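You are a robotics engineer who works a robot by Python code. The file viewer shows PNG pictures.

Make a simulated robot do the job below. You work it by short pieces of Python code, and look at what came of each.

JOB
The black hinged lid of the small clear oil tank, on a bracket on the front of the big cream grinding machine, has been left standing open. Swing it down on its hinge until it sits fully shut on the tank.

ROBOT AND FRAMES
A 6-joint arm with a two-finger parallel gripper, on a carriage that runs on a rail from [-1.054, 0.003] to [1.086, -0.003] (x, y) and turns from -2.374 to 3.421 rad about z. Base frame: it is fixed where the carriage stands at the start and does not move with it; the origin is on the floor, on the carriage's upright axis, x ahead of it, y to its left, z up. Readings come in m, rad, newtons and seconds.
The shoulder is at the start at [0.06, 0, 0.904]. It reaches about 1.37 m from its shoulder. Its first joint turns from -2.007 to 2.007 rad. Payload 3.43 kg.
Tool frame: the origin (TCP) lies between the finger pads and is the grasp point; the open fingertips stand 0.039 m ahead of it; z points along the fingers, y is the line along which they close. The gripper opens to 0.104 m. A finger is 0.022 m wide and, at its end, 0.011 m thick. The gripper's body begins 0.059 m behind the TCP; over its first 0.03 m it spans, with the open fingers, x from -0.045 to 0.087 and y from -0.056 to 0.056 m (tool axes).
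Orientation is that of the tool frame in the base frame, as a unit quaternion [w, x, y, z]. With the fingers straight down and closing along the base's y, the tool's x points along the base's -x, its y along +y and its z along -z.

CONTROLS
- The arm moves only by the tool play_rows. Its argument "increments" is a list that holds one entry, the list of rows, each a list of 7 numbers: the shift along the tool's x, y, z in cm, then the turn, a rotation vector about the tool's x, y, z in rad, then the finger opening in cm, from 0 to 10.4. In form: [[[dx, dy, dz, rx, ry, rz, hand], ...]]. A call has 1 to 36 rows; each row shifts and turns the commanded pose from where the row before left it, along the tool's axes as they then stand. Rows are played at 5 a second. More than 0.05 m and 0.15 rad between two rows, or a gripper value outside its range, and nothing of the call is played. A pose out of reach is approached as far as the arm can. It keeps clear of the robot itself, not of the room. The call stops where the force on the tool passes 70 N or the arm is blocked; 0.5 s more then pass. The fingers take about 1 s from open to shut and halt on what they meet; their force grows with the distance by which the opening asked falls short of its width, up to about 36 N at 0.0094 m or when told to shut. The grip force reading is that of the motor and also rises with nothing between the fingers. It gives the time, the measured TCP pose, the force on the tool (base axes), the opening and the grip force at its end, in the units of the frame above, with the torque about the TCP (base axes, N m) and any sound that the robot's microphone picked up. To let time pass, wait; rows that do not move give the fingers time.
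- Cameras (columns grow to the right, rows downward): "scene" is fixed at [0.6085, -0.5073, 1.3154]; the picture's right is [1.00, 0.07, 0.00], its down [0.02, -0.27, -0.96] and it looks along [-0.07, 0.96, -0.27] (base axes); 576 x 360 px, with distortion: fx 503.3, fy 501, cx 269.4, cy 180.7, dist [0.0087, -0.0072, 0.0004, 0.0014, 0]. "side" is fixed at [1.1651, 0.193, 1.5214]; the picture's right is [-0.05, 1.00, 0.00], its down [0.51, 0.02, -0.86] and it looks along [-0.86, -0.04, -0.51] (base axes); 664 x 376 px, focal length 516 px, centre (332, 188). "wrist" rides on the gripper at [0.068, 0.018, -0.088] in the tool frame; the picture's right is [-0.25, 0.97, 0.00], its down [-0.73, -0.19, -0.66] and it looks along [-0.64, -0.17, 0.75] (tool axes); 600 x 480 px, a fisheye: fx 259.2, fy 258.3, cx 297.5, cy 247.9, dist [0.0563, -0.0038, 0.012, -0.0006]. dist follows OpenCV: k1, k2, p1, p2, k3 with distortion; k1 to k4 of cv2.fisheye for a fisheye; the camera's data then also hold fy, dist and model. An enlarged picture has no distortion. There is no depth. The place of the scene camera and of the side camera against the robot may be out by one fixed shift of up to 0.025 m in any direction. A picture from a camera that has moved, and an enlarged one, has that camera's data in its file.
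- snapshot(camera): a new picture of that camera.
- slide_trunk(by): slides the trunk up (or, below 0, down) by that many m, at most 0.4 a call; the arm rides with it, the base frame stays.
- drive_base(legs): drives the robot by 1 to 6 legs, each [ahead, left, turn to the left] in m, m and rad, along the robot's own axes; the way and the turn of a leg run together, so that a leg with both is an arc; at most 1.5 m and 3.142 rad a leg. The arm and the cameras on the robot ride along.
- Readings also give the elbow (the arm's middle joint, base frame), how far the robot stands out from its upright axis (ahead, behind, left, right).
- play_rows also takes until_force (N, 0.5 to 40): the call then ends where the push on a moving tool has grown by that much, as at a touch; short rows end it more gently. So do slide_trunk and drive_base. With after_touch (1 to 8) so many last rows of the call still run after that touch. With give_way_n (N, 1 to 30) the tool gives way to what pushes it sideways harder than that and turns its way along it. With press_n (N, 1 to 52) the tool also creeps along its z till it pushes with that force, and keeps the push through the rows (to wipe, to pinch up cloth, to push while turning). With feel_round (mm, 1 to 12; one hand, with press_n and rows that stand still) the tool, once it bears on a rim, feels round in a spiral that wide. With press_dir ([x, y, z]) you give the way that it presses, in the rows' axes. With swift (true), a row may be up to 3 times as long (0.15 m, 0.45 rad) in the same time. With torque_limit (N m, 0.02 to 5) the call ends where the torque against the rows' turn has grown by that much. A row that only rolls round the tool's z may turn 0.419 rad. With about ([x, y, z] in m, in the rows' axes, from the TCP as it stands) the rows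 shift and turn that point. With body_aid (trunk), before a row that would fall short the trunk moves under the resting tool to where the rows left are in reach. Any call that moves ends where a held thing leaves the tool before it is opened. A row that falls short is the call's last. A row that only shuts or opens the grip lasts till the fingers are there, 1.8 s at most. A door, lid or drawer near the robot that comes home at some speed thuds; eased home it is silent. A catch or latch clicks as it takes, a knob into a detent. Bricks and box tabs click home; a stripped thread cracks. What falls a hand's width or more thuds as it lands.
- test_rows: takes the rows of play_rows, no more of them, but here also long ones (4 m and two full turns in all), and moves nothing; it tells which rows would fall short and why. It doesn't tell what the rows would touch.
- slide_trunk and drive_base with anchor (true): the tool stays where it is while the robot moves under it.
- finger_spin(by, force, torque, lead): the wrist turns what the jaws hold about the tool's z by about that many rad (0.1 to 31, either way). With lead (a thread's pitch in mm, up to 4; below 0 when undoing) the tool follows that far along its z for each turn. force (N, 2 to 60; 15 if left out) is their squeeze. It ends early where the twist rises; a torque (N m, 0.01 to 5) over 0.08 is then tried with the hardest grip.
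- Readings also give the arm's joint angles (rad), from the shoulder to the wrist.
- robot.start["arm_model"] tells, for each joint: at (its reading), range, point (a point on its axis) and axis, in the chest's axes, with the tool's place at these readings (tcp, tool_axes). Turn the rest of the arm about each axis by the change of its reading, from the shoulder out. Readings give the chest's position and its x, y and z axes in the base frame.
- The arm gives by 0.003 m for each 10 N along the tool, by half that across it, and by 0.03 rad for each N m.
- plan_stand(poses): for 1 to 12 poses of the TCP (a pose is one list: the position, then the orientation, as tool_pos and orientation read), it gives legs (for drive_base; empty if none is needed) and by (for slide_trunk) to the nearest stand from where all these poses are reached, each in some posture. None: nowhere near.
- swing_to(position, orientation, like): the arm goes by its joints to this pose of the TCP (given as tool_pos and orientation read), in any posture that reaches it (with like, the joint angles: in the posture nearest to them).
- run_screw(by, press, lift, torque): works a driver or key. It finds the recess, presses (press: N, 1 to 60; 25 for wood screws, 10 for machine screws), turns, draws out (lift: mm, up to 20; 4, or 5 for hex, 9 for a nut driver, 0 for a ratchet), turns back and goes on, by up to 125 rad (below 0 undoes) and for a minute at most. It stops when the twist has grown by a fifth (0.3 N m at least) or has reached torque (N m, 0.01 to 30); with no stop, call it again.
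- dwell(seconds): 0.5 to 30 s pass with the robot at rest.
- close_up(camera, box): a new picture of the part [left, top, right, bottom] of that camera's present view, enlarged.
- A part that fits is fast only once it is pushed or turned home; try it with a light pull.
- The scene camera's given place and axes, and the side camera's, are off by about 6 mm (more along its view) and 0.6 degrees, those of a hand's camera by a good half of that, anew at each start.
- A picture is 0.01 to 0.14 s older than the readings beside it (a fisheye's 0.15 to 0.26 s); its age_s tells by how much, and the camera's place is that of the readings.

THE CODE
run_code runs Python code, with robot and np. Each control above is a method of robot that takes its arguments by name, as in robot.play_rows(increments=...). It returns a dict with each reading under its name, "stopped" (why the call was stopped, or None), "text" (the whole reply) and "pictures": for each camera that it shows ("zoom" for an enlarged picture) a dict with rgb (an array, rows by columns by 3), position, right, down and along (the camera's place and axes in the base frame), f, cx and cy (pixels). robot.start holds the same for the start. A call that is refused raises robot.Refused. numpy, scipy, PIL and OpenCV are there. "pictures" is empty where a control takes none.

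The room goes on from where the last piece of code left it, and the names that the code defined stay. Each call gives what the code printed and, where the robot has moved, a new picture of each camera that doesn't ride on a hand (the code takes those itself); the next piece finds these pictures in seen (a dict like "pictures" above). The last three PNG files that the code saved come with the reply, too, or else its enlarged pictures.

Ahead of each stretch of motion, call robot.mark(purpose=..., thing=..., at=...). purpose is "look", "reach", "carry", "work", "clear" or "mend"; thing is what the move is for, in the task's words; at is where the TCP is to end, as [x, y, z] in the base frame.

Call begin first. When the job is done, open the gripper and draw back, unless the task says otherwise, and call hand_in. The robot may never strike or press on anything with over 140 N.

Request:
begin()

```text
The code runs in /workdir/runs/start0.
time_s: 0.0
tool_pos: [0.8035, 0.0688, 1.2518]
orientation: [0.0, 0.0, 1.0, 0.0]
contact_force: [-0.2, 0.6, -0.1]
moment: [0.01, 0.02, 0.0]
grip_width: 0.1042
gripper_force: 0.1
joint angles: [-0.094, 0.365, 0.0, 1.45, 0.0, 1.326, 0.094]
elbow: [0.3495, 0.0259, 1.5335]
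trunk travel left (down, up): [-0.519, 0.471]
robot x, y, heading: [-0.0011, -0.0023, 0.0]
stands out: [1.317, 1.284, 0.389, 0.247]
chest position: [0.0002, -0.0012, 0.904]
chest axes: [[1.0, 0.0, 0.0], [0.0, 1.0, 0.0], [0.0, 0.0, 1.0]]
at 0 s; pictures: scene, side
```

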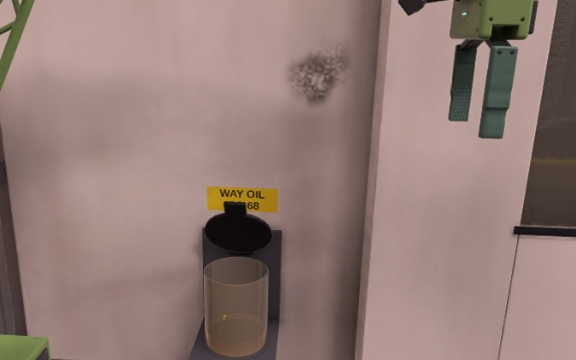

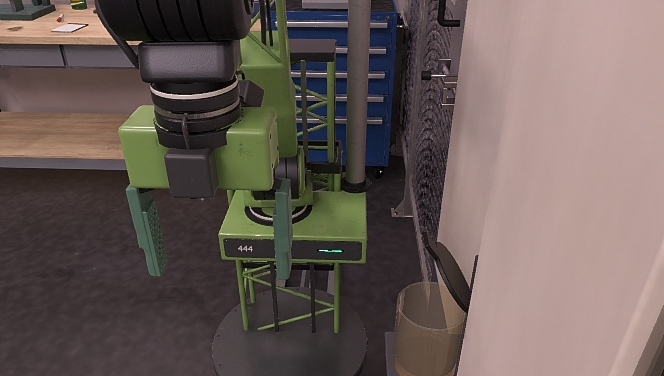

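```python
from PIL import Image
print(robot.start.keys())
print(robot.start['arm_model'])
a=robot.close_up(camera='scene',box=[180,180,300,300])
b=robot.close_up(camera='side',box=[380,215,500,335])
w=robot.snapshot(camera='wrist')
for n,r in (('a',a),('b',b),('w',w)):
    print(r['text'])
    for k,p in r['pictures'].items():
        print(k,{kk:(v if kk!='rgb' else v.shape) for kk,v in p.items()})
        Image.fromarray(p['rgb']).save(n+'.png')
```

```text
dict_keys(['stopped', 'text', 'time_s', 'tool_pos', 'orientation', 'contact_force', 'moment', 'grip_width', 'gripper_force', 'joint angles', 'elbow', 'trunk travel left (down, up)', 'robot x, y, heading', 'stands out', 'chest position', 'chest axes', 'pictures', 'arm_model'])
{'at': [-0.09338, 0.3639, 0.0, 1.45089, 0.0, 1.32662, 0.09338], 'range': [[-1.95477, 1.95477], [-0.31416, 2.70526], [0.0, 0.0], [0.03491, 2.56563], [-2.86234, 2.86234], [-2.00713, 2.00713], [-3.00197, 3.00197]], 'point': [[0.06, 0.0, -0.1], [0.06, 0.0, 0.0], [0.1334, 0.0069, 0.1934], [0.3477, 0.027, 0.6283], [0.5011, 0.0413, 0.6378], [0.8033, 0.0696, 0.5622], [0.8033, 0.0696, 0.4922]], 'axis': [[0.0, 0.0, -1.0], [-0.0933, 0.9956, 0.0], [0.0, 0.0, 0.0], [-0.0933, 0.9956, 0.0], [0.9661, 0.0905, -0.2417], [-0.0933, 0.9956, 0.0], [0.0, 0.0, -1.0]], 'slides': [False, False, False, False, False, False, False], 'tcp': [0.8033, 0.0696, 0.3477], 'tool_axes': [[-1.0, 0.0, 0.0], [0.0, 1.0, 0.0], [0.0, 0.0, -1.0]]}
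2.98 times; it has an f, cx and cy of its own
zoom {'position': array([ 0.6085, -0.5073,  1.3154]), 'right': array([0.9977, 0.0683, 0.    ]), 'down': array([ 0.0185, -0.2704, -0.9626]), 'along': array([-0.0657,  0.9603, -0.271 ]), 'f': 1497.8, 'cx': 375.5, 'cy': 1.9, 'age_s': 0.12, 'rgb': (358, 576, 3)}
3.13 times; it has an f, cx and cy of its own
zoom {'position': array([1.1651, 0.193 , 1.5214]), 'right': array([-0.0465,  0.9989,  0.    ]), 'down': array([ 0.5115,  0.0238, -0.859 ]), 'along': array([-0.858, -0.04 , -0.512]), 'f': 1618.4, 'cx': -6.4, 'cy': -84.6, 'age_s': 0.119, 'rgb': (376, 664, 3)}
taken
wrist {'position': array([0.7359, 0.0877, 1.3384]), 'right': array([0.2529, 0.9675, 0.0013]), 'down': array([ 0.7293, -0.1916,  0.6568]), 'along': array([ 0.6357, -0.1652, -0.754 ]), 'f': 259.2, 'cx': 297.5, 'cy': 247.9, 'fy': 258.3, 'dist': array([ 0.0563, -0.0038,  0.012 , -0.0006]), 'model': 'fisheye', 'age_s': 0.255, 'rgb': (480, 600, 3)}
at 0 s; pictures: a.png, b.png, w.png
```

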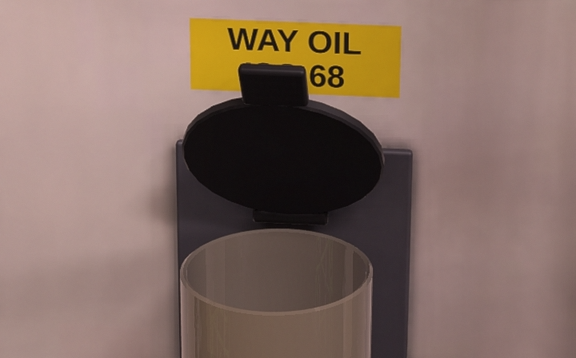

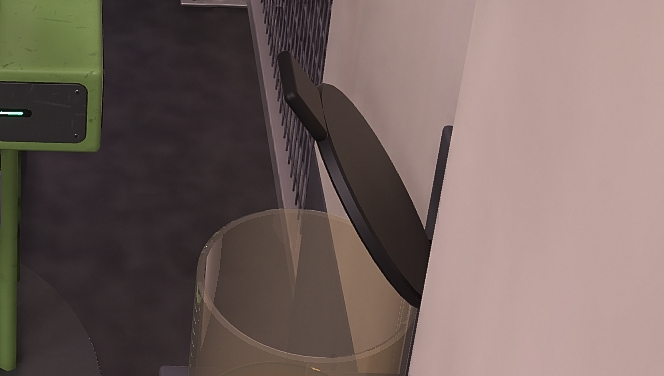

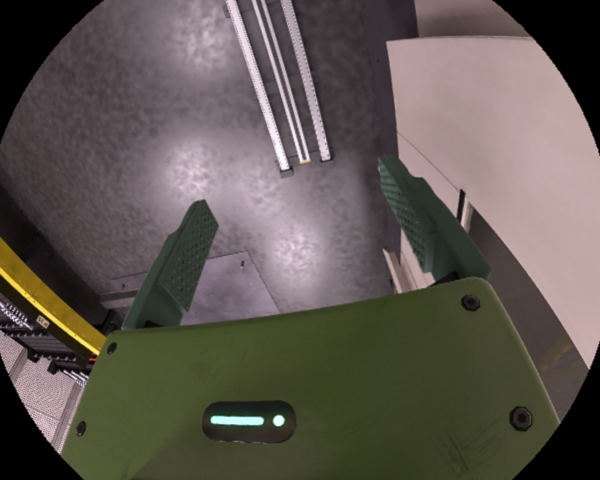

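```python
def cu(cam,box,name=None,scale=2):
    r=robot.close_up(camera=cam,box=box); p=r['pictures']['zoom']
    if name:
        im=Image.fromarray(p['rgb']); im.resize((im.width*scale,im.height*scale),Image.LANCZOS).save(name+'.png')
    print(name,p['f'],p['cx'],p['cy'],p['rgb'].shape)
    return p
A=cu('scene',[190,196,286,256+30],'a')
B=cu('side',[385,225,495,335],'b')
C=cu('scene',[170,240,320,360],'c')
```

```text
a 1997.0 412.6 -61.2 (358, 576, 3)
b 1765.6 -37.2 -126.5 (376, 664, 3)
c 1498.9 360.7 -177.4 (358, 576, 3)
at 0 s; pictures: a.png, b.png, c.png
```

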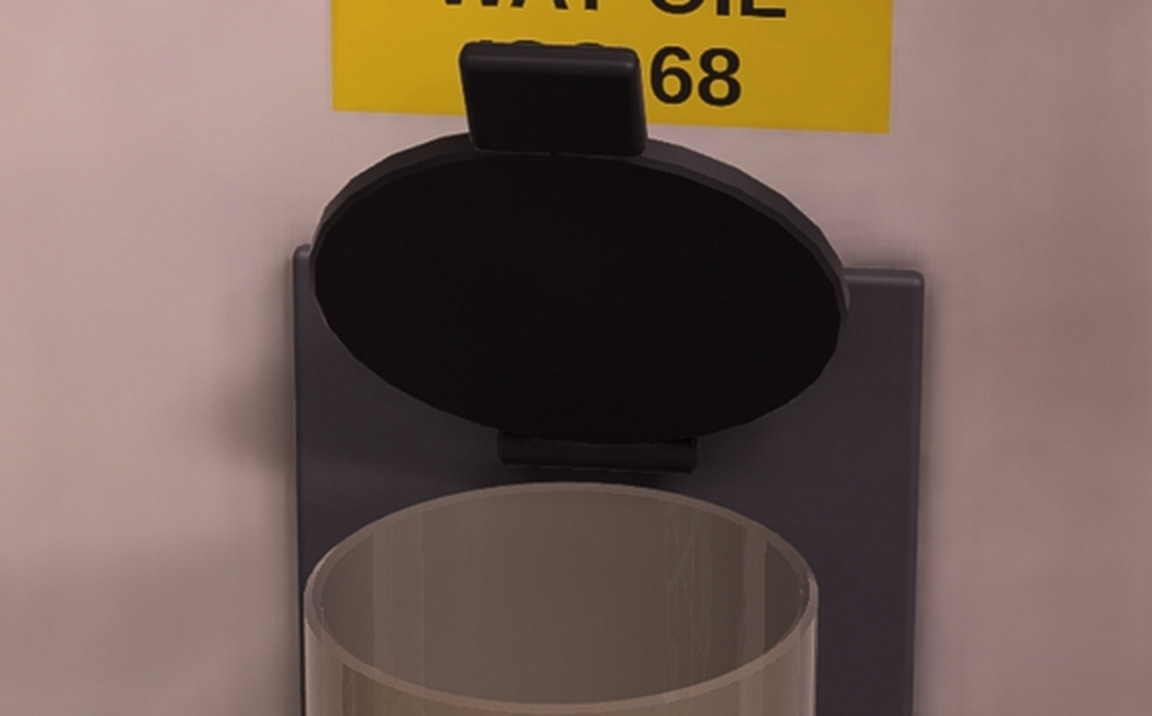

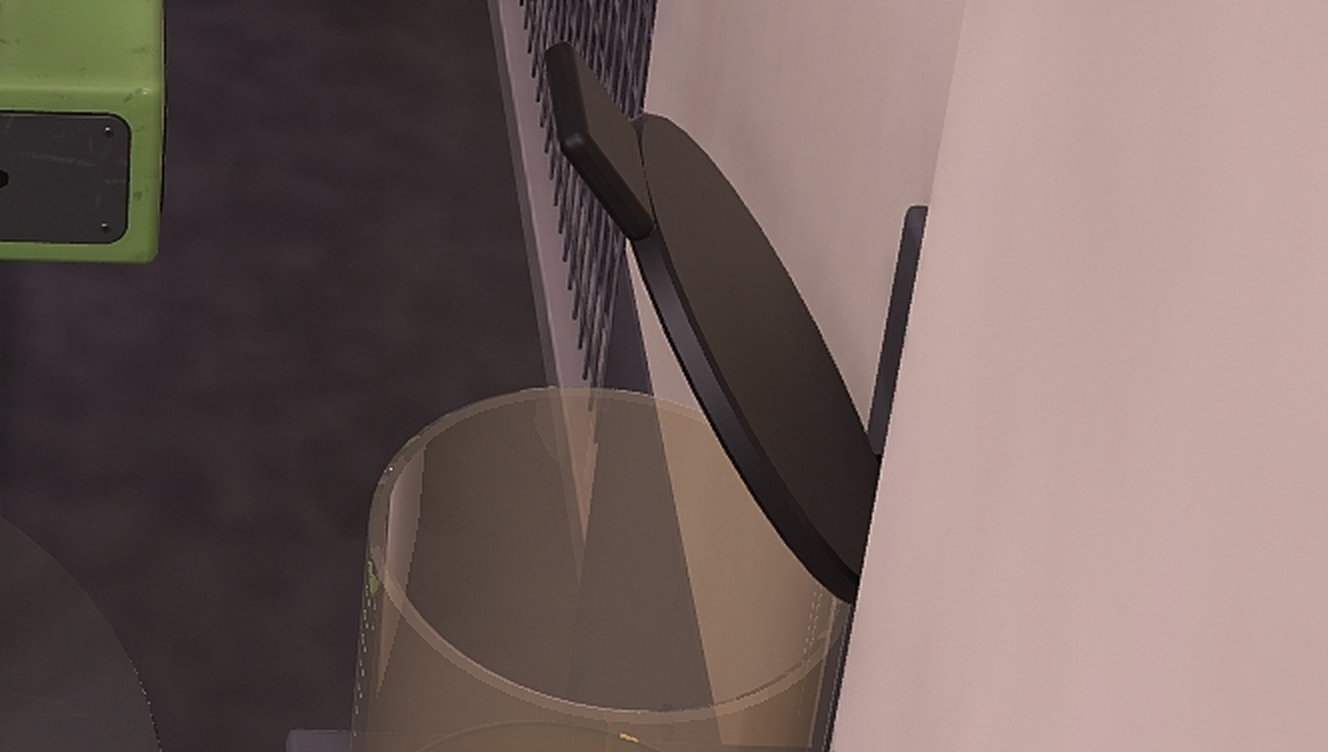

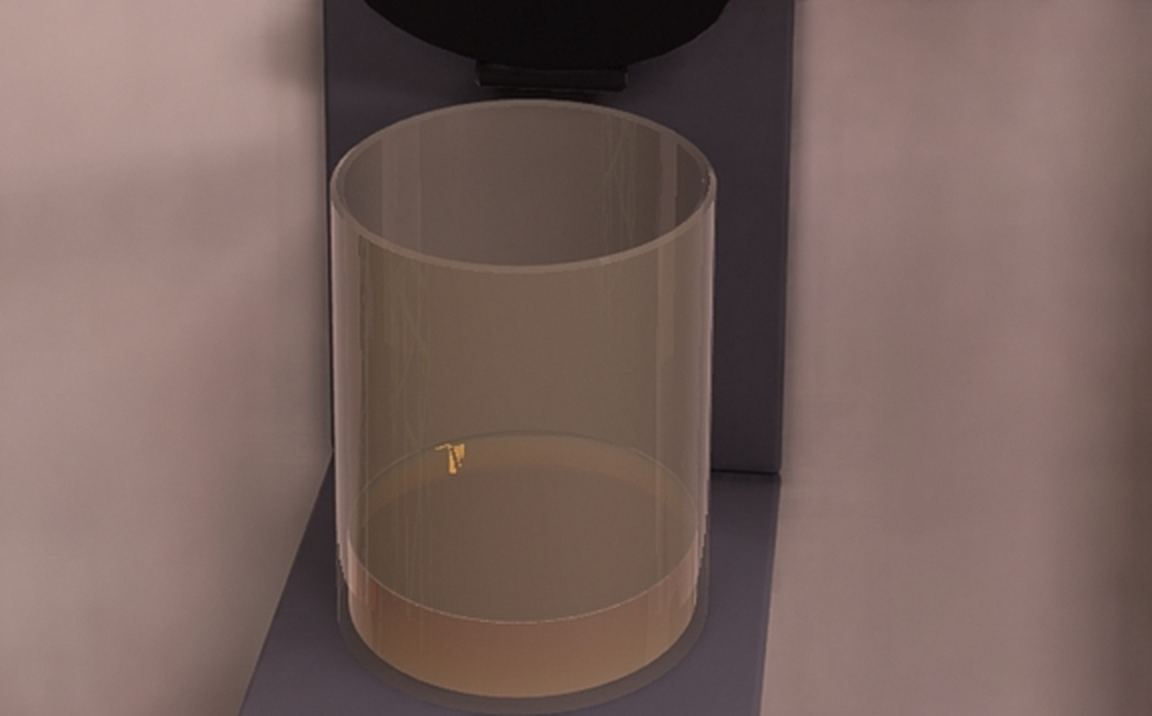

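```python
np.set_printoptions(precision=4,suppress=True)
def ray(p,u,v,s=2):
    u=(u+.5)/s-.5;v=(v+.5)/s-.5
    d=p['along']+p['right']*(u-p['cx'])/p['f']+p['down']*(v-p['cy'])/p.get('fy',p['f'])
    return np.array(p['position']),d/np.linalg.norm(d)
def tri(*rs):
    M=np.zeros((3,3));b=np.zeros(3)
    for o,d in rs:
        P=np.eye(3)-np.outer(d,d);M+=P;b+=P@o
    x=np.linalg.solve(M,b)
    return x,[round(float(np.linalg.norm(np.cross(x-o,d))),4) for o,d in rs]
def proj(p,x,s=2):
    d=np.array(x)-p['position'];z=d@p['along']
    return np.stack([(p['cx']+p['f']*(d@p['right'])/z+.5)*s-.5,(p['cy']+p.get('fy',p['f'])*(d@p['down'])/z+.5)*s-.5],-1)
print('tab tip -x',tri(ray(A,463,52),ray(B,558,46)))
print('tab tip +x',tri(ray(A,636,58),ray(B,574,141)))
print('tab root +x',tri(ray(A,645,148),ray(B,641,234)))
print('plate top -x',tri(ray(A,295,250),ray(B,908,209)))
D=cu('scene',[430,30,540,150],'a')
E=cu('side',[110,170,310,290],'b')
```

```text
tab tip -x (array([0.4763, 0.3113, 1.0388]), [0.0055, 0.0055])
tab tip +x (array([0.514 , 0.3109, 1.0388]), [0.005, 0.005])
tab root +x (array([0.5136, 0.3288, 1.012 ]), [0.0048, 0.0048])
plate top -x (array([0.416 , 0.4176, 0.9489]), [0.0073, 0.0073])
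a 1498.9 -335.9 450.0 (358, 576, 3)
b 1618.4 714.3 56.4 (376, 664, 3)
at 0 s; pictures: a.png, b.png
```

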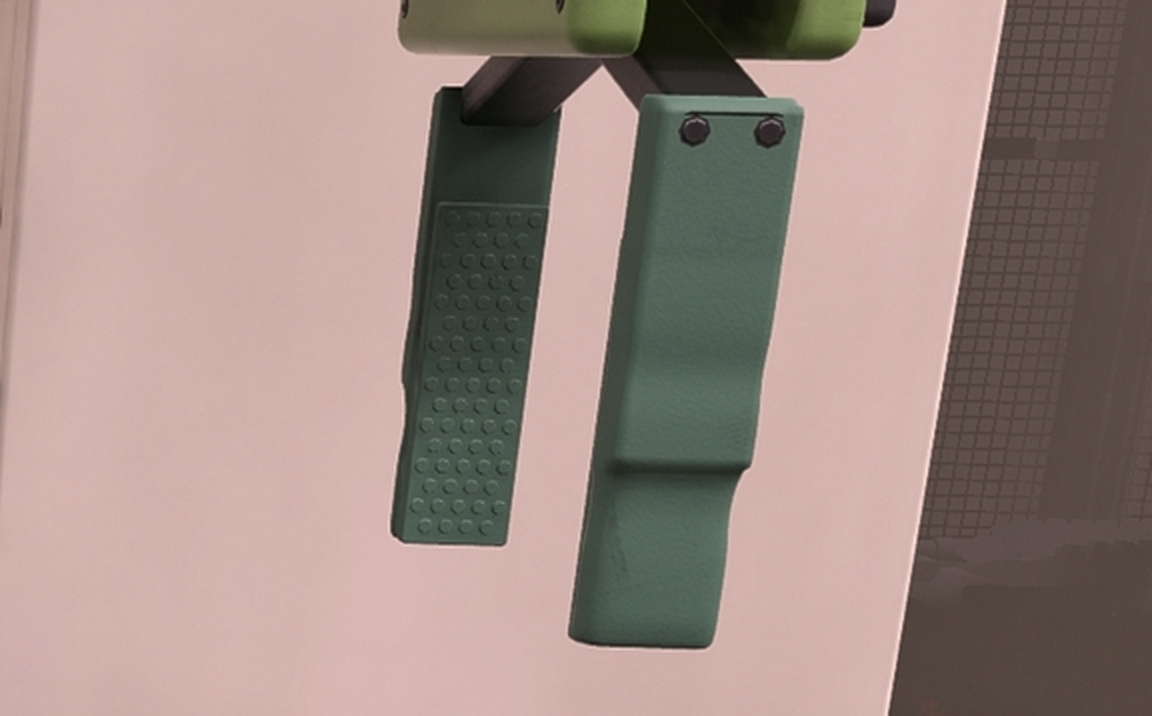

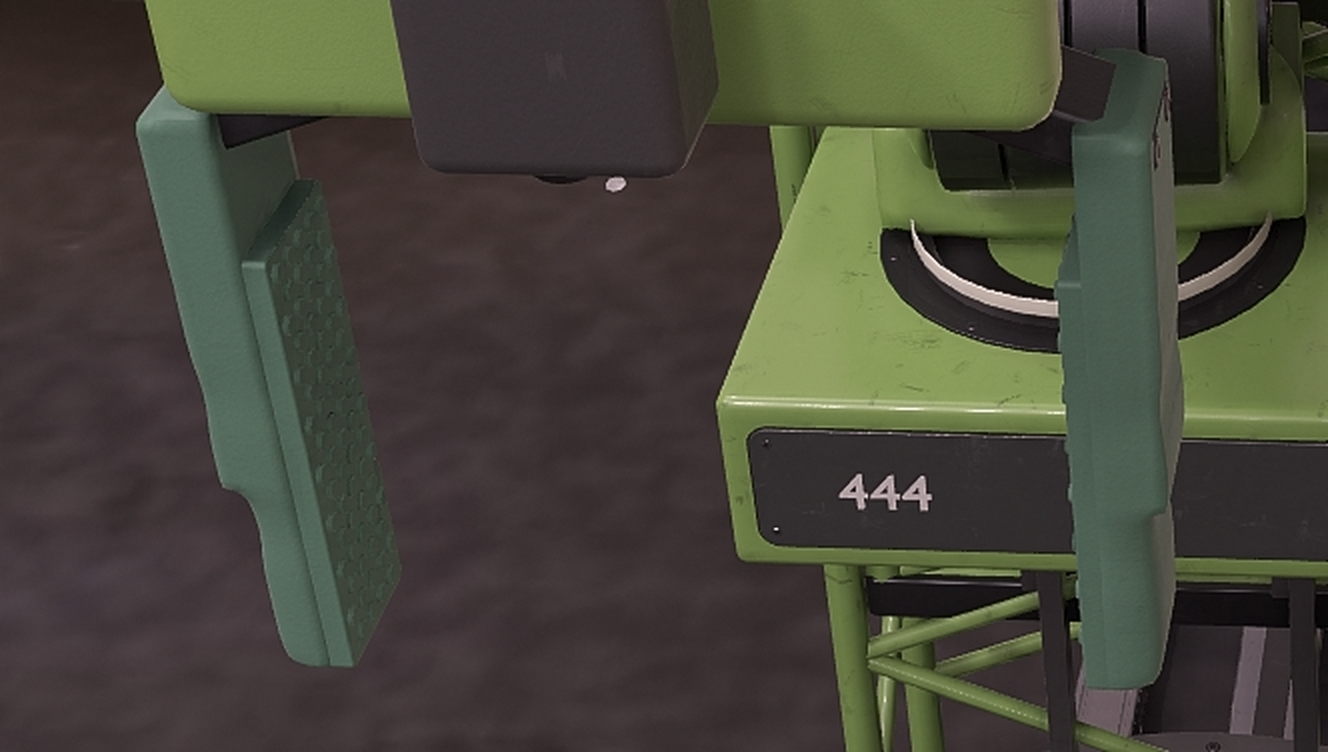

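```python
T0=np.array(robot.start['tool_pos'])
fs=[(D,(402,542),T0+[-.011,.052,-.039]),(D,(506,545),T0+[.011,.052,-.039]),(D,(712,648),T0+[.011,-.063,-.039]),(D,(569,636),T0+[-.011,-.052,-.039]),
    (E,(353,667),T0+[.011,-.052,-.039]),(E,(401,577),T0+[-.011,-.052,-.039]),(E,(1086,687),T0+[.011,.052,-.039])]
for p,uv,x in fs: print(uv,proj(p,x))
print(tri(ray(D,506,545),ray(E,1086,687)),T0+[.011,.052,-.039])
from scipy.optimize import least_squares
from scipy.spatial.transform import Rotation as R
def corr(p,q):
    sc=abs(p['position'][0]-0.6085)<1e-3
    k=q[3:9] if sc else q[9:15]
    r=R.from_rotvec(k[3:]);o=dict(p)
    o['position']=np.array(p['position'])+q[:3]+k[:3]
    for n in('right','down','along'):o[n]=r.apply(np.array(p[n]))
    return o
pairs=[((463,52),(558,46)),((636,58),(574,141)),((645,148),(641,234)),((295,250),(908,209))]
rimA=[(305,600),(340,541),(420,500),(560,482),(700,501),(780,543),(817,598),(560,712),(420,691),(700,693)]
rimB=[(368,530),(385,468),(450,412),(555,387),(655,398),(650,722),(520,694),(430,638),(780,694)]
def circ_res(p,uvs,c,r):
    t=np.linspace(0,2*np.pi,2000);P=proj(p,c+r*np.stack([np.cos(t),np.sin(t),0*t],1));cc=P.mean(0)
    out=[]
    for uv in uvs:
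        i=np.argmin(np.linalg.norm(P-uv,axis=1));tg=P[(i+1)%1999]-P[i-1 if i else -2];n=np.array([tg[1],-tg[0]]);n/=np.linalg.norm(n)
        out.append((P[i]-uv)@n)
    return out
def res(q):
    r=list(q[:3]/.012)+list(q[3:6]/.004)+list(q[6:9]/.007)+list(q[9:12]/.004)+list(q[12:15]/.007)
    for p,uv,x in fs: r+=list((proj(corr(p,q),x)-uv)/6)
    a,b=corr(A,q),corr(B,q)
    for u,v in pairs:
        x,_=tri(ray(a,*u),ray(b,*v)); r+=list((proj(a,x)-u)/4)+list((proj(b,x)-v)/4)
    r+=[x/3 for x in circ_res(a,rimA,q[15:18],q[18])+circ_res(b,rimB,q[15:18],q[18])]
    return np.array(r)
s=least_squares(res,np.r_[np.zeros(15),.495,.35,.9,.06],x_scale=.01)
Q=s.x;print(Q,s.cost);print(s.fun.round(1))
print('sd',np.sqrt(np.diag(np.linalg.inv(s.jac.T@s.jac))))
a,b=corr(A,Q),corr(B,Q)
for u,v in pairs: print(tri(ray(a,*u),ray(b,*v)))
```

```text
(402, 542) [425.7295 572.7055]
(506, 545) [534.8674 573.9142]
(712, 648) [751.1518 686.6424]
(569, 636) [595.7991 672.0596]
(353, 667) [319.4943 679.9859]
(401, 577) [369.5336 582.7786]
(1086, 687) [1037.7889  702.4442]
(array([0.812 , 0.1282, 1.2162]), [0.0019, 0.0019]) [0.8145 0.1208 1.2128]
[-0.0014 -0.0094 -0.0063  0.0007 -0.0011  0.     -0.0016 -0.0146 -0.0027
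 -0.0009  0.     -0.0007  0.0026  0.0042 -0.0035  0.4962  0.3277  0.8936
  0.0595] 11.267301030166925
[-0.1 -0.8 -0.5  0.2 -0.3  0.  -0.2 -2.1 -0.4 -0.2  0.  -0.2  0.4  0.6
 -0.5 -0.2  0.   0.3 -0.1  0.7  0.4 -0.7 -0.2  0.1  0.2  0.3 -1.  -0.4
  0.7  0.1  0.1 -0.  -0.2 -0.  -0.1 -0.1  0.1 -0.3 -0.5 -0.2  0.6  0.4
  0.6  0.1 -0.7 -0.5  0.2  1.2  0.4 -0.4 -1.8  0.6  0.3 -1.2  0.9  0.7
  0.4  0.1 -0.1 -0.5  0.2 -0.6 -0.9  0.7]
sd [0.0036 0.0039 0.0035 0.0034 0.0036 0.0033 0.0041 0.0043 0.0051 0.0034
 0.0035 0.0033 0.0051 0.0045 0.0058 0.0033 0.004  0.0038 0.0005]
(array([0.4785, 0.304 , 1.0329]), [0.0002, 0.0002])
(array([0.5164, 0.3033, 1.0333]), [0.0001, 0.0001])
(array([0.5162, 0.321 , 1.0067]), [0.0006, 0.0006])
(array([0.4191, 0.41  , 0.9429]), [0.0007, 0.0007])
at 0 s; pictures: none, as the robot has not moved
```

```python
def onplane(r,ax,val):
    o,d=r;return o+d*(val-o[ax])/d[ax]
for y in(.388,.394,.40):print('hinge',onplane(ray(a,598,452),1,y))
def disc_res(p,uvs,c,r,th):
    t=np.linspace(0,2*np.pi,2000);e=np.array([0,-np.cos(th),np.sin(th)])
    P=proj(p,c+r*(np.outer(np.cos(t),[1,0,0])+np.outer(np.sin(t),e)));out=[]
    for uv in uvs:
        i=np.argmin(np.linalg.norm(P-uv,axis=1));tg=P[(i+1)%1999]-P[i-1 if i else -2];n=np.array([tg[1],-tg[0]]);n/=np.linalg.norm(n)
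        out.append((P[i]-uv)@n)
    return out
underA=[(314,280),(345,350),(420,404),(500,431),(600,443),(700,435),(790,403),(841,325),(800,240),(720,187),(400,178)]
topB=[(645,150),(655,225),(700,335),(760,455),(820,540),(680,131),(740,213),(800,313),(865,437)]
def r2(q):
    c=q[:3];n=np.array([0,np.sin(q[4]),np.cos(q[4])])
    return disc_res(a,underA,c-n*.003,q[3],q[4])+disc_res(b,topB,c+n*.003,q[3],q[4])
s2=least_squares(r2,[.496,.356,.955,.062,.96],x_scale=.01);print(s2.x,np.degrees(s2.x[4]),s2.fun.round(1))
# protruding wall edge
S=corr(robot.start['pictures']['scene'],Q)
o1,d1=ray(S,378,130,1);o2,d2=ray(b,880,455)
t=np.linalg.solve(np.array([d1[:2],-d2[:2]]).T,(o2-o1)[:2]);print('wall corner',o1+d1*t[0])
```

```text
hinge [0.4977 0.388  0.9018]
hinge [0.497  0.394  0.8991]
hinge [0.4963 0.4    0.8965]
[0.4969 0.3574 0.9554 0.0622 0.9629] 55.17105398956044 [ 0.2  1.   1.3 -0.2 -2.  -1.9  1.2 -0.  -0.8  1.3  0.   4.9 -1.8 -0.7
 -2.9  0.4 -2.4  3.3  3.  -3.2]
wall corner [0.7352 0.3163 1.1651]
at 0 s; pictures: none, as the robot has not moved
```

```python
def rot(q):return R.from_quat([q[1],q[2],q[3],q[0]])
def rows_from(p0,r0,poses,hand):
    rows=[]
    for i,(p,r) in enumerate(poses):
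        h=hand[i] if hasattr(hand,'__len__') else hand
        rows.append([float(x) for x in np.r_[r0.inv().apply(p-p0)*100,(r0.inv()*r).as_rotvec(),h]]);p0,r0=p,r
    return rows
H=np.array([.497,.396,.899]);R0=rot(robot.start['orientation'])
tilt=np.radians(20);R1=R.from_rotvec([tilt,0,0])*R0
cp=np.array([0,-.009,.039])
def tcp(deg,rad=.118):
    th=np.radians(deg)
    return H+rad*np.array([0,-np.cos(th),np.sin(th)])+.003*np.array([0,np.sin(th),np.cos(th)])-R1.apply(cp)
P1=tcp(63);Cc=P1+np.array([.01,-.025,.13])
N=18;u=np.arange(1,N+1)/N;e=u*u*(3-2*u)
poses=[((1-t)**2*T0+2*t*(1-t)*Cc+t*t*P1,R.from_rotvec([tilt*min(1,t/.8),0,0])*R0) for t in e]
reach=rows_from(T0,R0,poses,0.)
arc=rows_from(P1,R1,[(tcp(d),R1) for d in np.linspace(58,-4,12)],0.)
print(P1,tcp(0),np.linalg.norm(np.array(reach)[:,:3],axis=1))
print(robot.test_rows(increments=[reach+arc])['text'])
```

```text
[0.497  0.3402 1.0452] [0.497  0.2731 0.9417] [0.6982 1.9572 2.9792 3.7403 4.2366 4.4806 4.4989 4.3285 4.0139 3.603
 3.1435 2.677  2.2337 1.8262 1.4468 1.0726 0.6762 0.2368]
would fall short: row 7, 8, 9, 10, 11, 12, 13, 14, 15, 16, 17 (row 7: the arm would meet the robot's body; short by 0.025 m and 0.017 rad; no clear posture reaches the last pose from here; it does with the tool turned by [0.367, 0.349, 0.122] rad about the base axes; with body_aid the robot looks for a place from which the rows are in reach)
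at 0 s; pictures: scene, side
```

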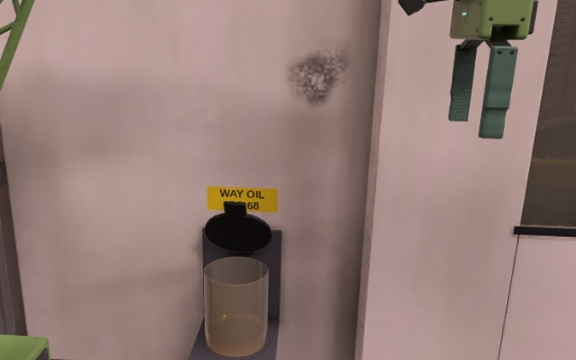

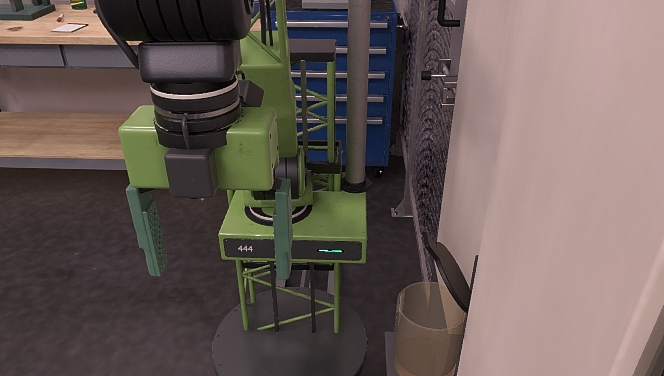

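```python
def quat(r):
    x,y,z,w=r.as_quat();return [float(w),float(x),float(y),float(z)]
ps=[list(map(float,p))+quat(r) for p,r in [poses[9],poses[12],poses[-1]]+[(tcp(d),R1) for d in(40,20,-4)]]
r=robot.plan_stand(poses=ps);print(r['text'])
for p in ps: print(np.array(p[:3]),robot.plan_stand(poses=[p])['text'])
cu('side',[150,0,480,376],'a')
```

```text
legs: [[0.0, 0.0, 0.262]]
by: 0.0
[0.5552 0.2809 1.1444] legs: [[0.0, 0.0, 0.262]]
by: 0.0
[0.511  0.3229 1.0924] legs: [[0.0, 0.0, 0.262]]
by: 0.0
[0.497  0.3402 1.0452] legs: [[0.0, 0.0, 0.262]]
by: 0.0
[0.497  0.3027 1.0169] legs: [[0.0, 0.0, 0.262]]
by: 0.0
[0.497  0.2813 0.9819] legs: [[0.0, 0.0, 0.262]]
by: 0.0
[0.497  0.2732 0.9335] legs: [[0.0, 0.0, 0.262]]
by: 0.0
a 516.5 332.0 188.0 (376, 664, 3)
at 0 s; pictures: scene, side, a.png
```

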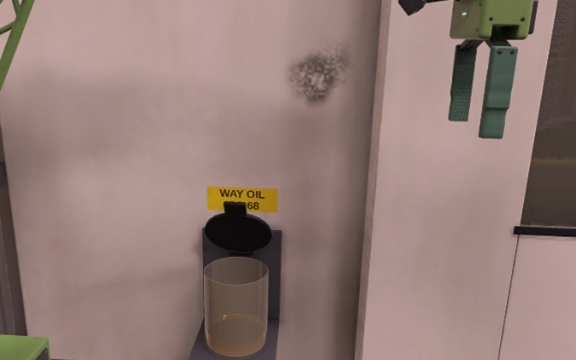

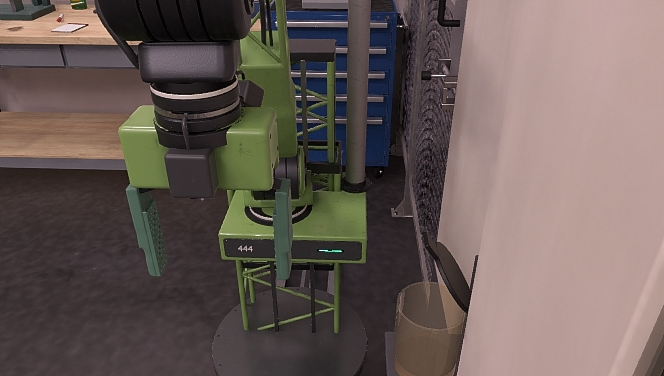

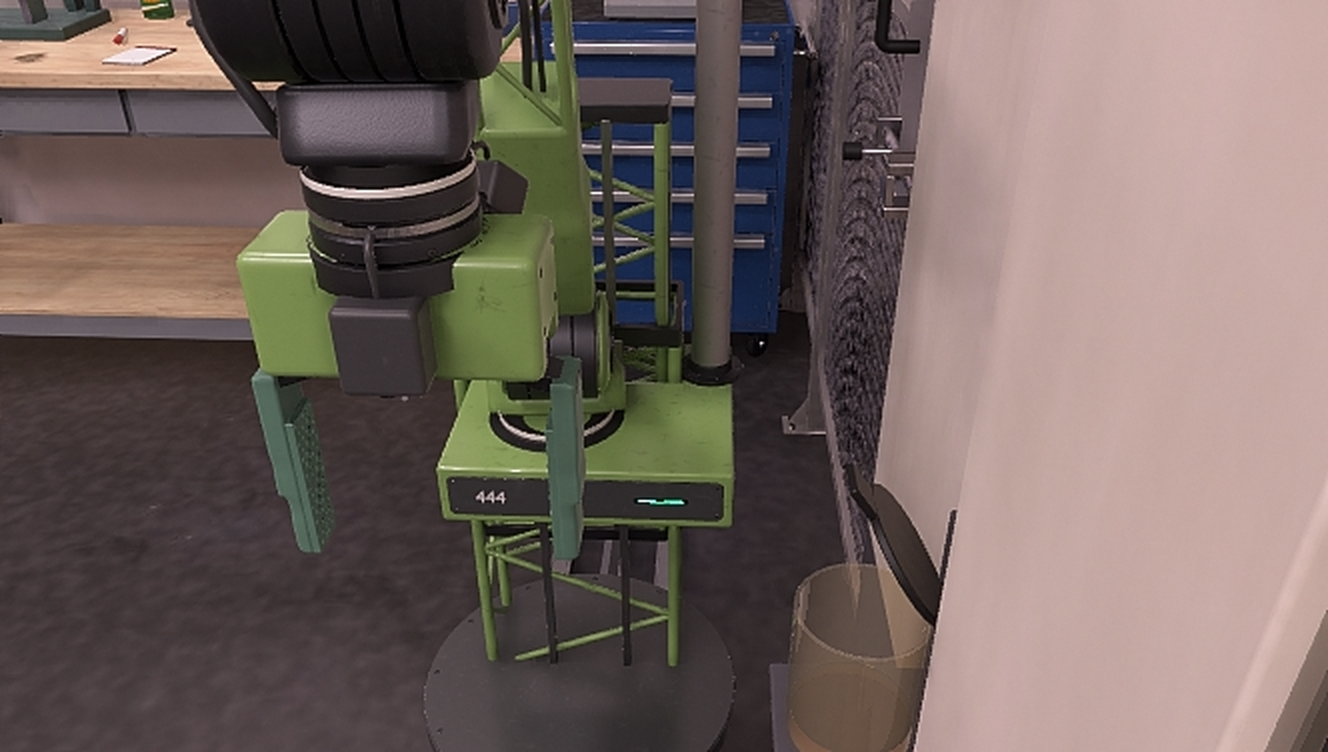

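```python
def mkreach(Ts,Rs,P,Rt,Cc,N=18):
    u=np.arange(1,N+1)/N;e=u*u*(3-2*u);rv=(Rt*Rs.inv()).as_rotvec()
    return [((1-t)**2*Ts+2*t*(1-t)*Cc+t*t*P,R.from_rotvec(rv*min(1,t/.8))*Rs) for t in e]
for back,up in((.1,0),(.15,0),(.2,0),(.25,0),(.3,0),(0,.15),(0,.3)):
    sh=np.array([back,0,-up])
    po=mkreach(T0,R0,P1+sh,R1,Cc+sh)+[(tcp(d)+sh,R1) for d in np.linspace(58,-4,12)]
    print(back,up,robot.test_rows(increments=[rows_from(T0,R0,po,0.)])['text'][:260])
for tx,ty in((20,20),(25,30),(20,40)):
    Rt=R.from_rotvec([np.radians(tx),0,0])*R.from_rotvec([0,np.radians(ty),0])*R0
    sh=R1.apply(cp)-Rt.apply(cp)
    po=mkreach(T0,R0,P1+sh,Rt,Cc+sh)+[(tcp(d)+sh,Rt) for d in np.linspace(58,-4,12)]
    print(tx,ty,robot.test_rows(increments=[rows_from(T0,R0,po,0.)])['text'][:260])
```

```text
0.1 0 would fall short: row 8, 9, 10, 11, 12, 13, 14, 15, 16, 17 (row 8: the arm would meet the robot's body; short by 0.035 m and 0.035 rad; the last pose is in reach with the trunk moved by 0.05 m; with body_aid the robot looks for a place from which the rows are 
0.15 0 would fall short: row 8, 9, 10, 11, 12, 13, 14, 15, 16, 17 (row 8: the arm would meet the robot's body; short by 0.023 m and 0.017 rad; the last pose is in reach with the trunk moved by 0.05 m; with body_aid the robot looks for a place from which the rows are 
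0.2 0 would fall short: row 8, 9, 10, 11, 12, 13, 14, 15, 16, 17 (row 8: the arm would meet the robot's body; short by 0.01 m and 0.017 rad; the last pose is in reach with the trunk moved by 0.05 m; with body_aid the robot looks for a place from which the rows are i
0.25 0 would fall short: row 9, 10, 11, 12, 13, 14, 15, 16, 17 (row 9: the arm would meet the robot's body; short by 0.025 m and 0.035 rad; the last pose is in reach with the trunk moved by 0.05 m; with body_aid the robot looks for a place from which the rows are in 
0.3 0 would fall short: row 9, 10, 11, 12, 13, 14, 15, 16, 17 (row 9: the arm would meet the robot's body; short by 0.009 m and 0.017 rad; another posture of the arm reaches the last pose; with body_aid the robot looks for a place from which the rows are in reach)
0 0.15 would fall short: row 7, 8, 9, 10, 11, 12, 13, 14, 15, 16, 17, 18, 19, 20, 21, 22, 23, 24, 25, 26, 27, 28, 29, 30 (row 7: the arm would meet the robot's body; short by 0.028 m and 0.017 rad; no clear posture reaches the last pose from here; it does with the to
0 0.3 would fall short: row 7, 8, 9, 10, 11, 12, 13, 14, 15, 16, 17, 18, 19, 20, 21, 22, 23, 24, 25, 26, 27, 28, 29, 30 (row 7: the arm would meet the robot's body; short by 0.035 m and 0.017 rad; no clear posture reaches the last pose from here; it does with the to
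20 20 would fall short: row 7, 8, 9, 10, 11, 12, 13, 14, 15, 16 (row 7: the arm would meet the robot's body; short by 0.012 m and 0.017 rad; no clear posture reaches the last pose from here; it does with the tool turned by [0.349, 0.384, 0.0] rad about the base axes
25 30 would fall short: row 8, 9, 10, 11, 12, 13, 14, 15, 16 (row 8: the arm would meet the robot's body; short by 0.03 m and 0.052 rad; the last pose is in reach with the trunk moved by 0.05 m; with body_aid the robot looks for a place from which the rows are in re
20 40 would fall short: row 8, 9, 10, 11, 12, 13, 14, 15, 16 (row 8: the arm would meet the robot's body; short by 0.04 m and 0.087 rad; the last pose is in reach with the trunk moved by 0.05 m; with body_aid the robot looks for a place from which the rows are in re
at 0 s; pictures: scene, side
```

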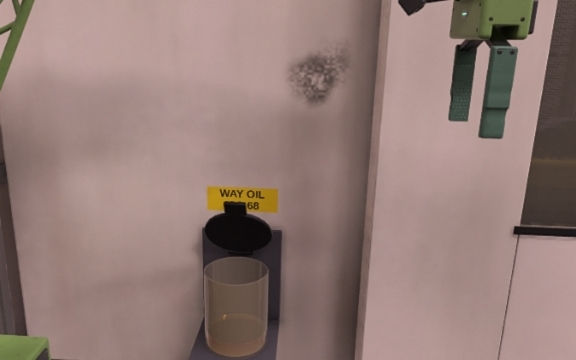

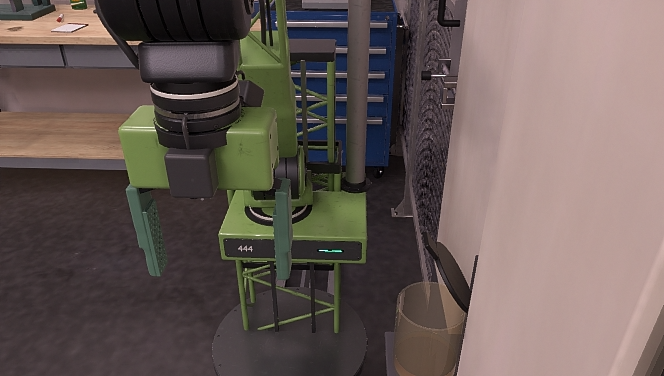

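```python
am=robot.start['arm_model'];CH=np.array(robot.start['chest position'])
def fk(q):
    Rr=R.identity();t=np.zeros(3);pts=[]
    for i in range(7):
        ax=np.array(am['axis'][i]);p=np.array(am['point'][i]);pts.append(Rr.apply(p)+t+CH)
        r=R.from_rotvec(ax*(q[i]-am['at'][i]));t=t+Rr.apply(p-r.apply(p));Rr=Rr*r
    return Rr.apply(am['tcp'])+t+CH,Rr*R.from_matrix(np.array(am['tool_axes']).T),pts
def ik(p,r,q0=None):
    def f(q):
        pp,rr,_=fk(q);return np.r_[pp-p,(rr*r.inv()).as_rotvec()*.3,q[2]]
    return least_squares(f,am['at'] if q0 is None else q0).x
for back,up,row in((0,0,7),(.1,0,8),(.2,0,8),(.3,0,9),(0,.15,7),(0,.3,7)):
    sh=np.array([back,0,-up]);po=mkreach(T0,R0,P1+sh,R1,Cc+sh)
    for k in(row-2,row-1,17):
        q=ik(*po[k]);print(back,up,k+1,po[k][0],q.round(2),fk(q)[2][3])
for back in(.2,.3,.35,.4,.45,.5,.6):
    print(back,robot.plan_stand(poses=[[p[0]+back]+p[1:] for p in ps[1:]])['text'].replace('\n',' '))
```

```text
0 0 6 [0.669  0.1817 1.2085] [-0.25  0.21 -0.    1.78  0.12  1.12  0.2 ] [0.2449 0.047  1.5687]
0 0 7 [0.6366 0.2094 1.1943] [-0.3   0.19  0.    1.86  0.16  1.06  0.23] [0.225  0.0501 1.5737]
0 0 18 [0.497  0.3402 1.0452] [-0.55  0.2   0.    2.25  0.56  0.58  0.09] [0.216  0.0945 1.571 ]
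0.1 0 7 [0.6925 0.2094 1.1943] [-0.28  0.26  0.    1.75  0.16  1.1   0.21] [0.2727 0.0591 1.5593]
0.1 0 8 [0.672  0.2358 1.1786] [-0.31  0.25  0.    1.81  0.2   1.04  0.22] [0.2638 0.0648 1.5616]
0.1 0 18 [0.597  0.3402 1.0452] [-0.46  0.3  -0.    2.08  0.52  0.66  0.07] [0.2838 0.1105 1.5488]
0.2 0 7 [0.7484 0.2094 1.1943] [-0.25  0.33  0.    1.63  0.16  1.14  0.19] [0.3204 0.0666 1.5412]
0.2 0 8 [0.7381 0.2358 1.1786] [-0.28  0.33 -0.    1.67  0.2   1.09  0.2 ] [0.3187 0.0745 1.5409]
0.2 0 18 [0.697  0.3402 1.0452] [-0.4   0.41  0.    1.89  0.48  0.76  0.06] [0.3523 0.1218 1.5187]
0.3 0 8 [0.8041 0.2358 1.1786] [-0.26  0.42 -0.    1.52  0.19  1.16  0.19] [0.3739 0.0825 1.5146]
0.3 0 9 [0.8036 0.2599 1.1619] [-0.28  0.43  0.    1.54  0.23  1.11  0.18] [0.3799 0.0912 1.5102]
0.3 0 18 [0.797  0.3402 1.0452] [-0.35  0.52  0.    1.68  0.43  0.87  0.08] [0.4213 0.1302 1.479 ]
0 0.15 6 [0.669  0.1817 1.1408] [-0.25  0.25 -0.    1.89  0.13  0.98  0.18] [0.269  0.0533 1.561 ]
0 0.15 7 [0.6366 0.2094 1.1104] [-0.3   0.24  0.    1.98  0.18  0.89  0.19] [0.2596 0.0609 1.5633]
0 0.15 18 [0.497  0.3402 0.8952] [-0.55  0.41 -0.    2.4   1.14  0.33 -0.54] [0.3328 0.1662 1.5171]
0 0.3 6 [0.669  0.1817 1.0731] [-0.25  0.3   0.    1.98  0.15  0.84  0.16] [0.301  0.0616 1.5492]
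0 0.3 7 [0.6366 0.2094 1.0265] [-0.3   0.31  0.    2.08  0.22  0.71  0.14] [0.3064 0.0755 1.5457]
0 0.3 18 [0.497  0.3402 0.7452] [-0.55  0.69  0.    2.47  2.16  0.36 -1.61] [0.4642 0.2468 1.4075]
0.2 legs: [[0.0, 0.0, 0.262]] by: 0.0
0.3 legs: [] by: 0.1
0.35 legs: [] by: 0.1
0.4 legs: [] by: 0.1
0.45 legs: [[0.0774, -0.0002, 0.0]] by: 0.1
0.5 legs: [[0.0774, -0.0002, 0.0]] by: 0.2
0.6 legs: [[0.2274, -0.0005, 0.0]] by: 0.1
at 0 s; pictures: scene, side
```

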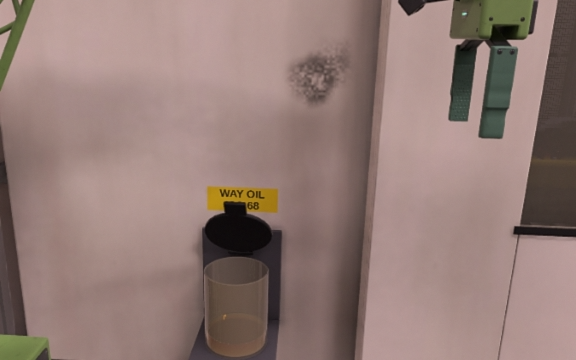

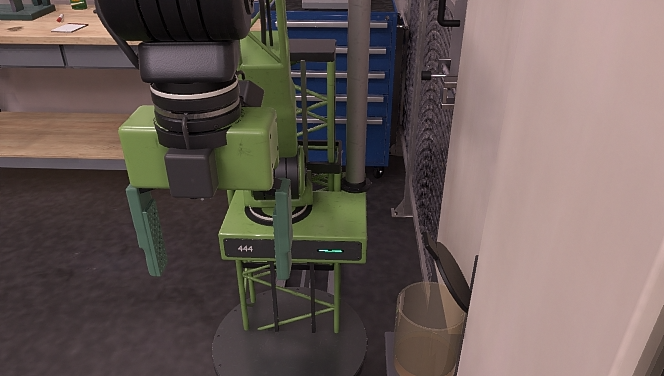

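```python
def tcp2(deg,rad,Rt):
    th=np.radians(deg)
    return H+rad*np.array([0,-np.cos(th),np.sin(th)])+.003*np.array([0,np.sin(th),np.cos(th)])-Rt.apply(cp)
for tl,rad in((20,.118),(25,.14)):
  Rt=R.from_rotvec([np.radians(tl),0,0])*R0
  for back in(.3,.35,.4,.45,.5):
    sh=np.array([back,0,0]);P=tcp2(62,rad,Rt)+sh
    po=mkreach(T0,R0,P,Rt,P+[0,-.04,.09])+[(tcp2(d,rad,Rt)+sh,Rt) for d in np.linspace(58,-4,12)]
    print(tl,back,ik(*po[17]).round(2),robot.test_rows(increments=[rows_from(T0,R0,po,0.)])['text'][:200])
```

```text
20 0.3 [-0.35  0.52 -0.    1.68  0.44  0.87  0.07] would fall short: row 10, 11, 12, 13, 14, 15, 16, 17 (row 10: the arm would meet the robot's body; short by 0.021 m and 0.035 rad; another posture of the arm reaches the last pose; with body_aid the r
20 0.35 [-0.33  0.58  0.    1.56  0.42  0.93  0.09] would fall short: row 11, 12, 13, 14, 15, 16, 17 (row 11: the arm would meet the robot's body; short by 0.021 m and 0.035 rad; another posture of the arm reaches the last pose; with body_aid the robot
20 0.4 [-0.31  0.65 -0.    1.43  0.4   1.    0.1 ] would fall short: row 12, 13, 14, 15, 16, 17 (row 12: the arm would meet the robot's body; short by 0.011 m and 0.017 rad; another posture of the arm reaches the last pose; with body_aid the robot loo
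20 0.45 [-0.29  0.72  0.    1.28  0.38  1.07  0.12] would fall short: row 14, 15, 16, 17 (row 14: the arm would meet the robot's body; short by 0.005 m and 0.0 rad; another posture of the arm reaches the last pose; with body_aid the robot looks for a p
20 0.5 [-0.28  0.79  0.    1.12  0.37  1.16  0.14] would fall short: row 17 (row 17: the arm would meet the robot's body; short by 0.003 m and 0.0 rad; another posture of the arm reaches the last pose; with body_aid the robot looks for a place from wh
25 0.3 [-0.31  0.5  -0.    1.69  0.55  0.89 -0.03] would fall short: row 13, 14, 15, 16, 17 (row 13: the arm would meet the robot's body; short by 0.017 m and 0.035 rad; another posture of the arm reaches the last pose; with body_aid the robot looks f
25 0.35 [-0.29  0.56  0.    1.57  0.52  0.95 -0.01] would fall short: row 15, 16, 17 (row 15: the arm would meet the robot's body; short by 0.01 m and 0.0 rad; another posture of the arm reaches the last pose; with body_aid the robot looks for a place 
25 0.4 [-0.27  0.63 -0.    1.44  0.5   1.01  0.02] every row is in reach
25 0.45 [-0.26  0.7  -0.    1.29  0.48  1.08  0.04] every row is in reach
25 0.5 [-0.25  0.78 -0.    1.13  0.46  1.17  0.08] every row is in reach
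at 0 s; pictures: scene, side
```

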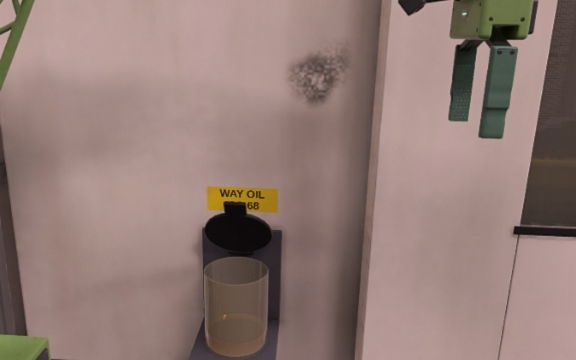

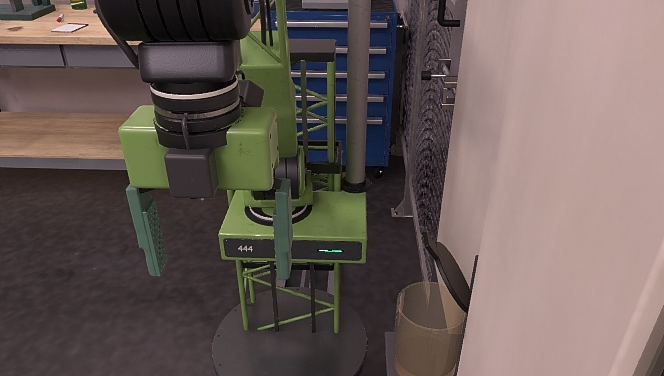

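```python
back,turn=.28,.15
Rz=R.from_rotvec([0,0,turn]);off=np.array([-back,0,0])
Ts=Rz.apply(T0)+off;Rs=Rz*R0;print(Ts)
po=mkreach(Ts,Rs,P1,R1,P1+[0,-.03,.10],14)+[(tcp(d),R1) for d in np.linspace(58,-4,12)]
eq=[(Rz.inv().apply(p-off),Rz.inv()*r) for p,r in po]
t=robot.test_rows(increments=[rows_from(T0,R0,eq,0.)])['text'];print(t,ik(*eq[13]).round(2))
if t.startswith('every row'):
    robot.mark(purpose='reach',thing='black hinged lid of the oil tank',at=[float(x) for x in Ts])
    r=robot.drive_base(legs=[[-back,back*float(np.tan(turn/2)),turn]]);print(r['text'])
```

```text
[0.5042 0.1881 1.2518]
every row is in reach [-0.2   0.5   0.    1.73  0.44  0.85  0.06]
time_s: 2.2
tool_pos: [0.5059, 0.1854, 1.2513]
orientation: [0.0, -0.073, 0.997, 0.0]
contact_force: [0.9, 0.7, 0.1]
moment: [0.01, 0.02, -0.01]
grip_width: 0.1042
gripper_force: 0.0
joint angles: [-0.094, 0.365, 0.0, 1.45, 0.0, 1.326, 0.094]
elbow: [0.0616, 0.0784, 1.5323]
trunk travel left (down, up): [-0.519, 0.471]
robot x, y, heading: [-0.2793, -0.0002, 0.148]
stands out: [1.597, 1.014, 0.389, 0.367]
chest position: [-0.2779, 0.0002, 0.9041]
chest axes: [[0.9896, 0.1442, 0.0001], [-0.1442, 0.9896, -0.0001], [-0.0001, 0.0, 1.0]]
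at 2 s; pictures: scene, side
```

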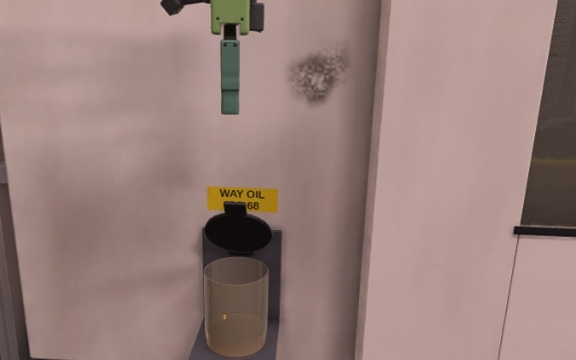

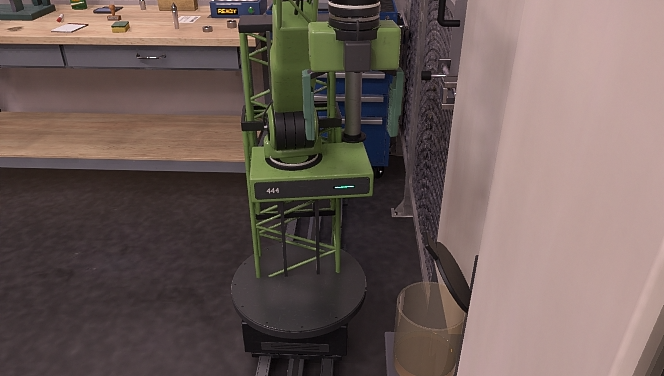

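```python
from PIL import ImageDraw
cur=r;Tc=np.array(r['tool_pos']);Rc=rot(r['orientation']);print(r['orientation'])
def overlay(cam,box,pts,name):
    p=robot.close_up(camera=cam,box=box)['pictures']['zoom'];im=Image.fromarray(p['rgb']);im=im.resize((im.width*2,im.height*2),Image.LANCZOS)
    d=ImageDraw.Draw(im)
    for x in pts:
        u,v=proj(corr(p,Q),x);d.ellipse([u-3,v-3,u+3,v+3],fill='red')
    im.save(name+'.png');return p
tips=[Tc+Rc.apply([x,y,.039]) for x in(-.011,.011) for y in(-.063,-.052,.052,.063)]
F=overlay('scene',[180,65,276,125],tips,'a');G=overlay('side',[295,85,415,153],tips,'b')
Image.fromarray(robot.snapshot(camera='wrist')['pictures']['wrist']['rgb']).save('w.png')
```

```text
[0.0, -0.073, 0.997, 0.0]
at 2 s; pictures: a.png, b.png, w.png
```

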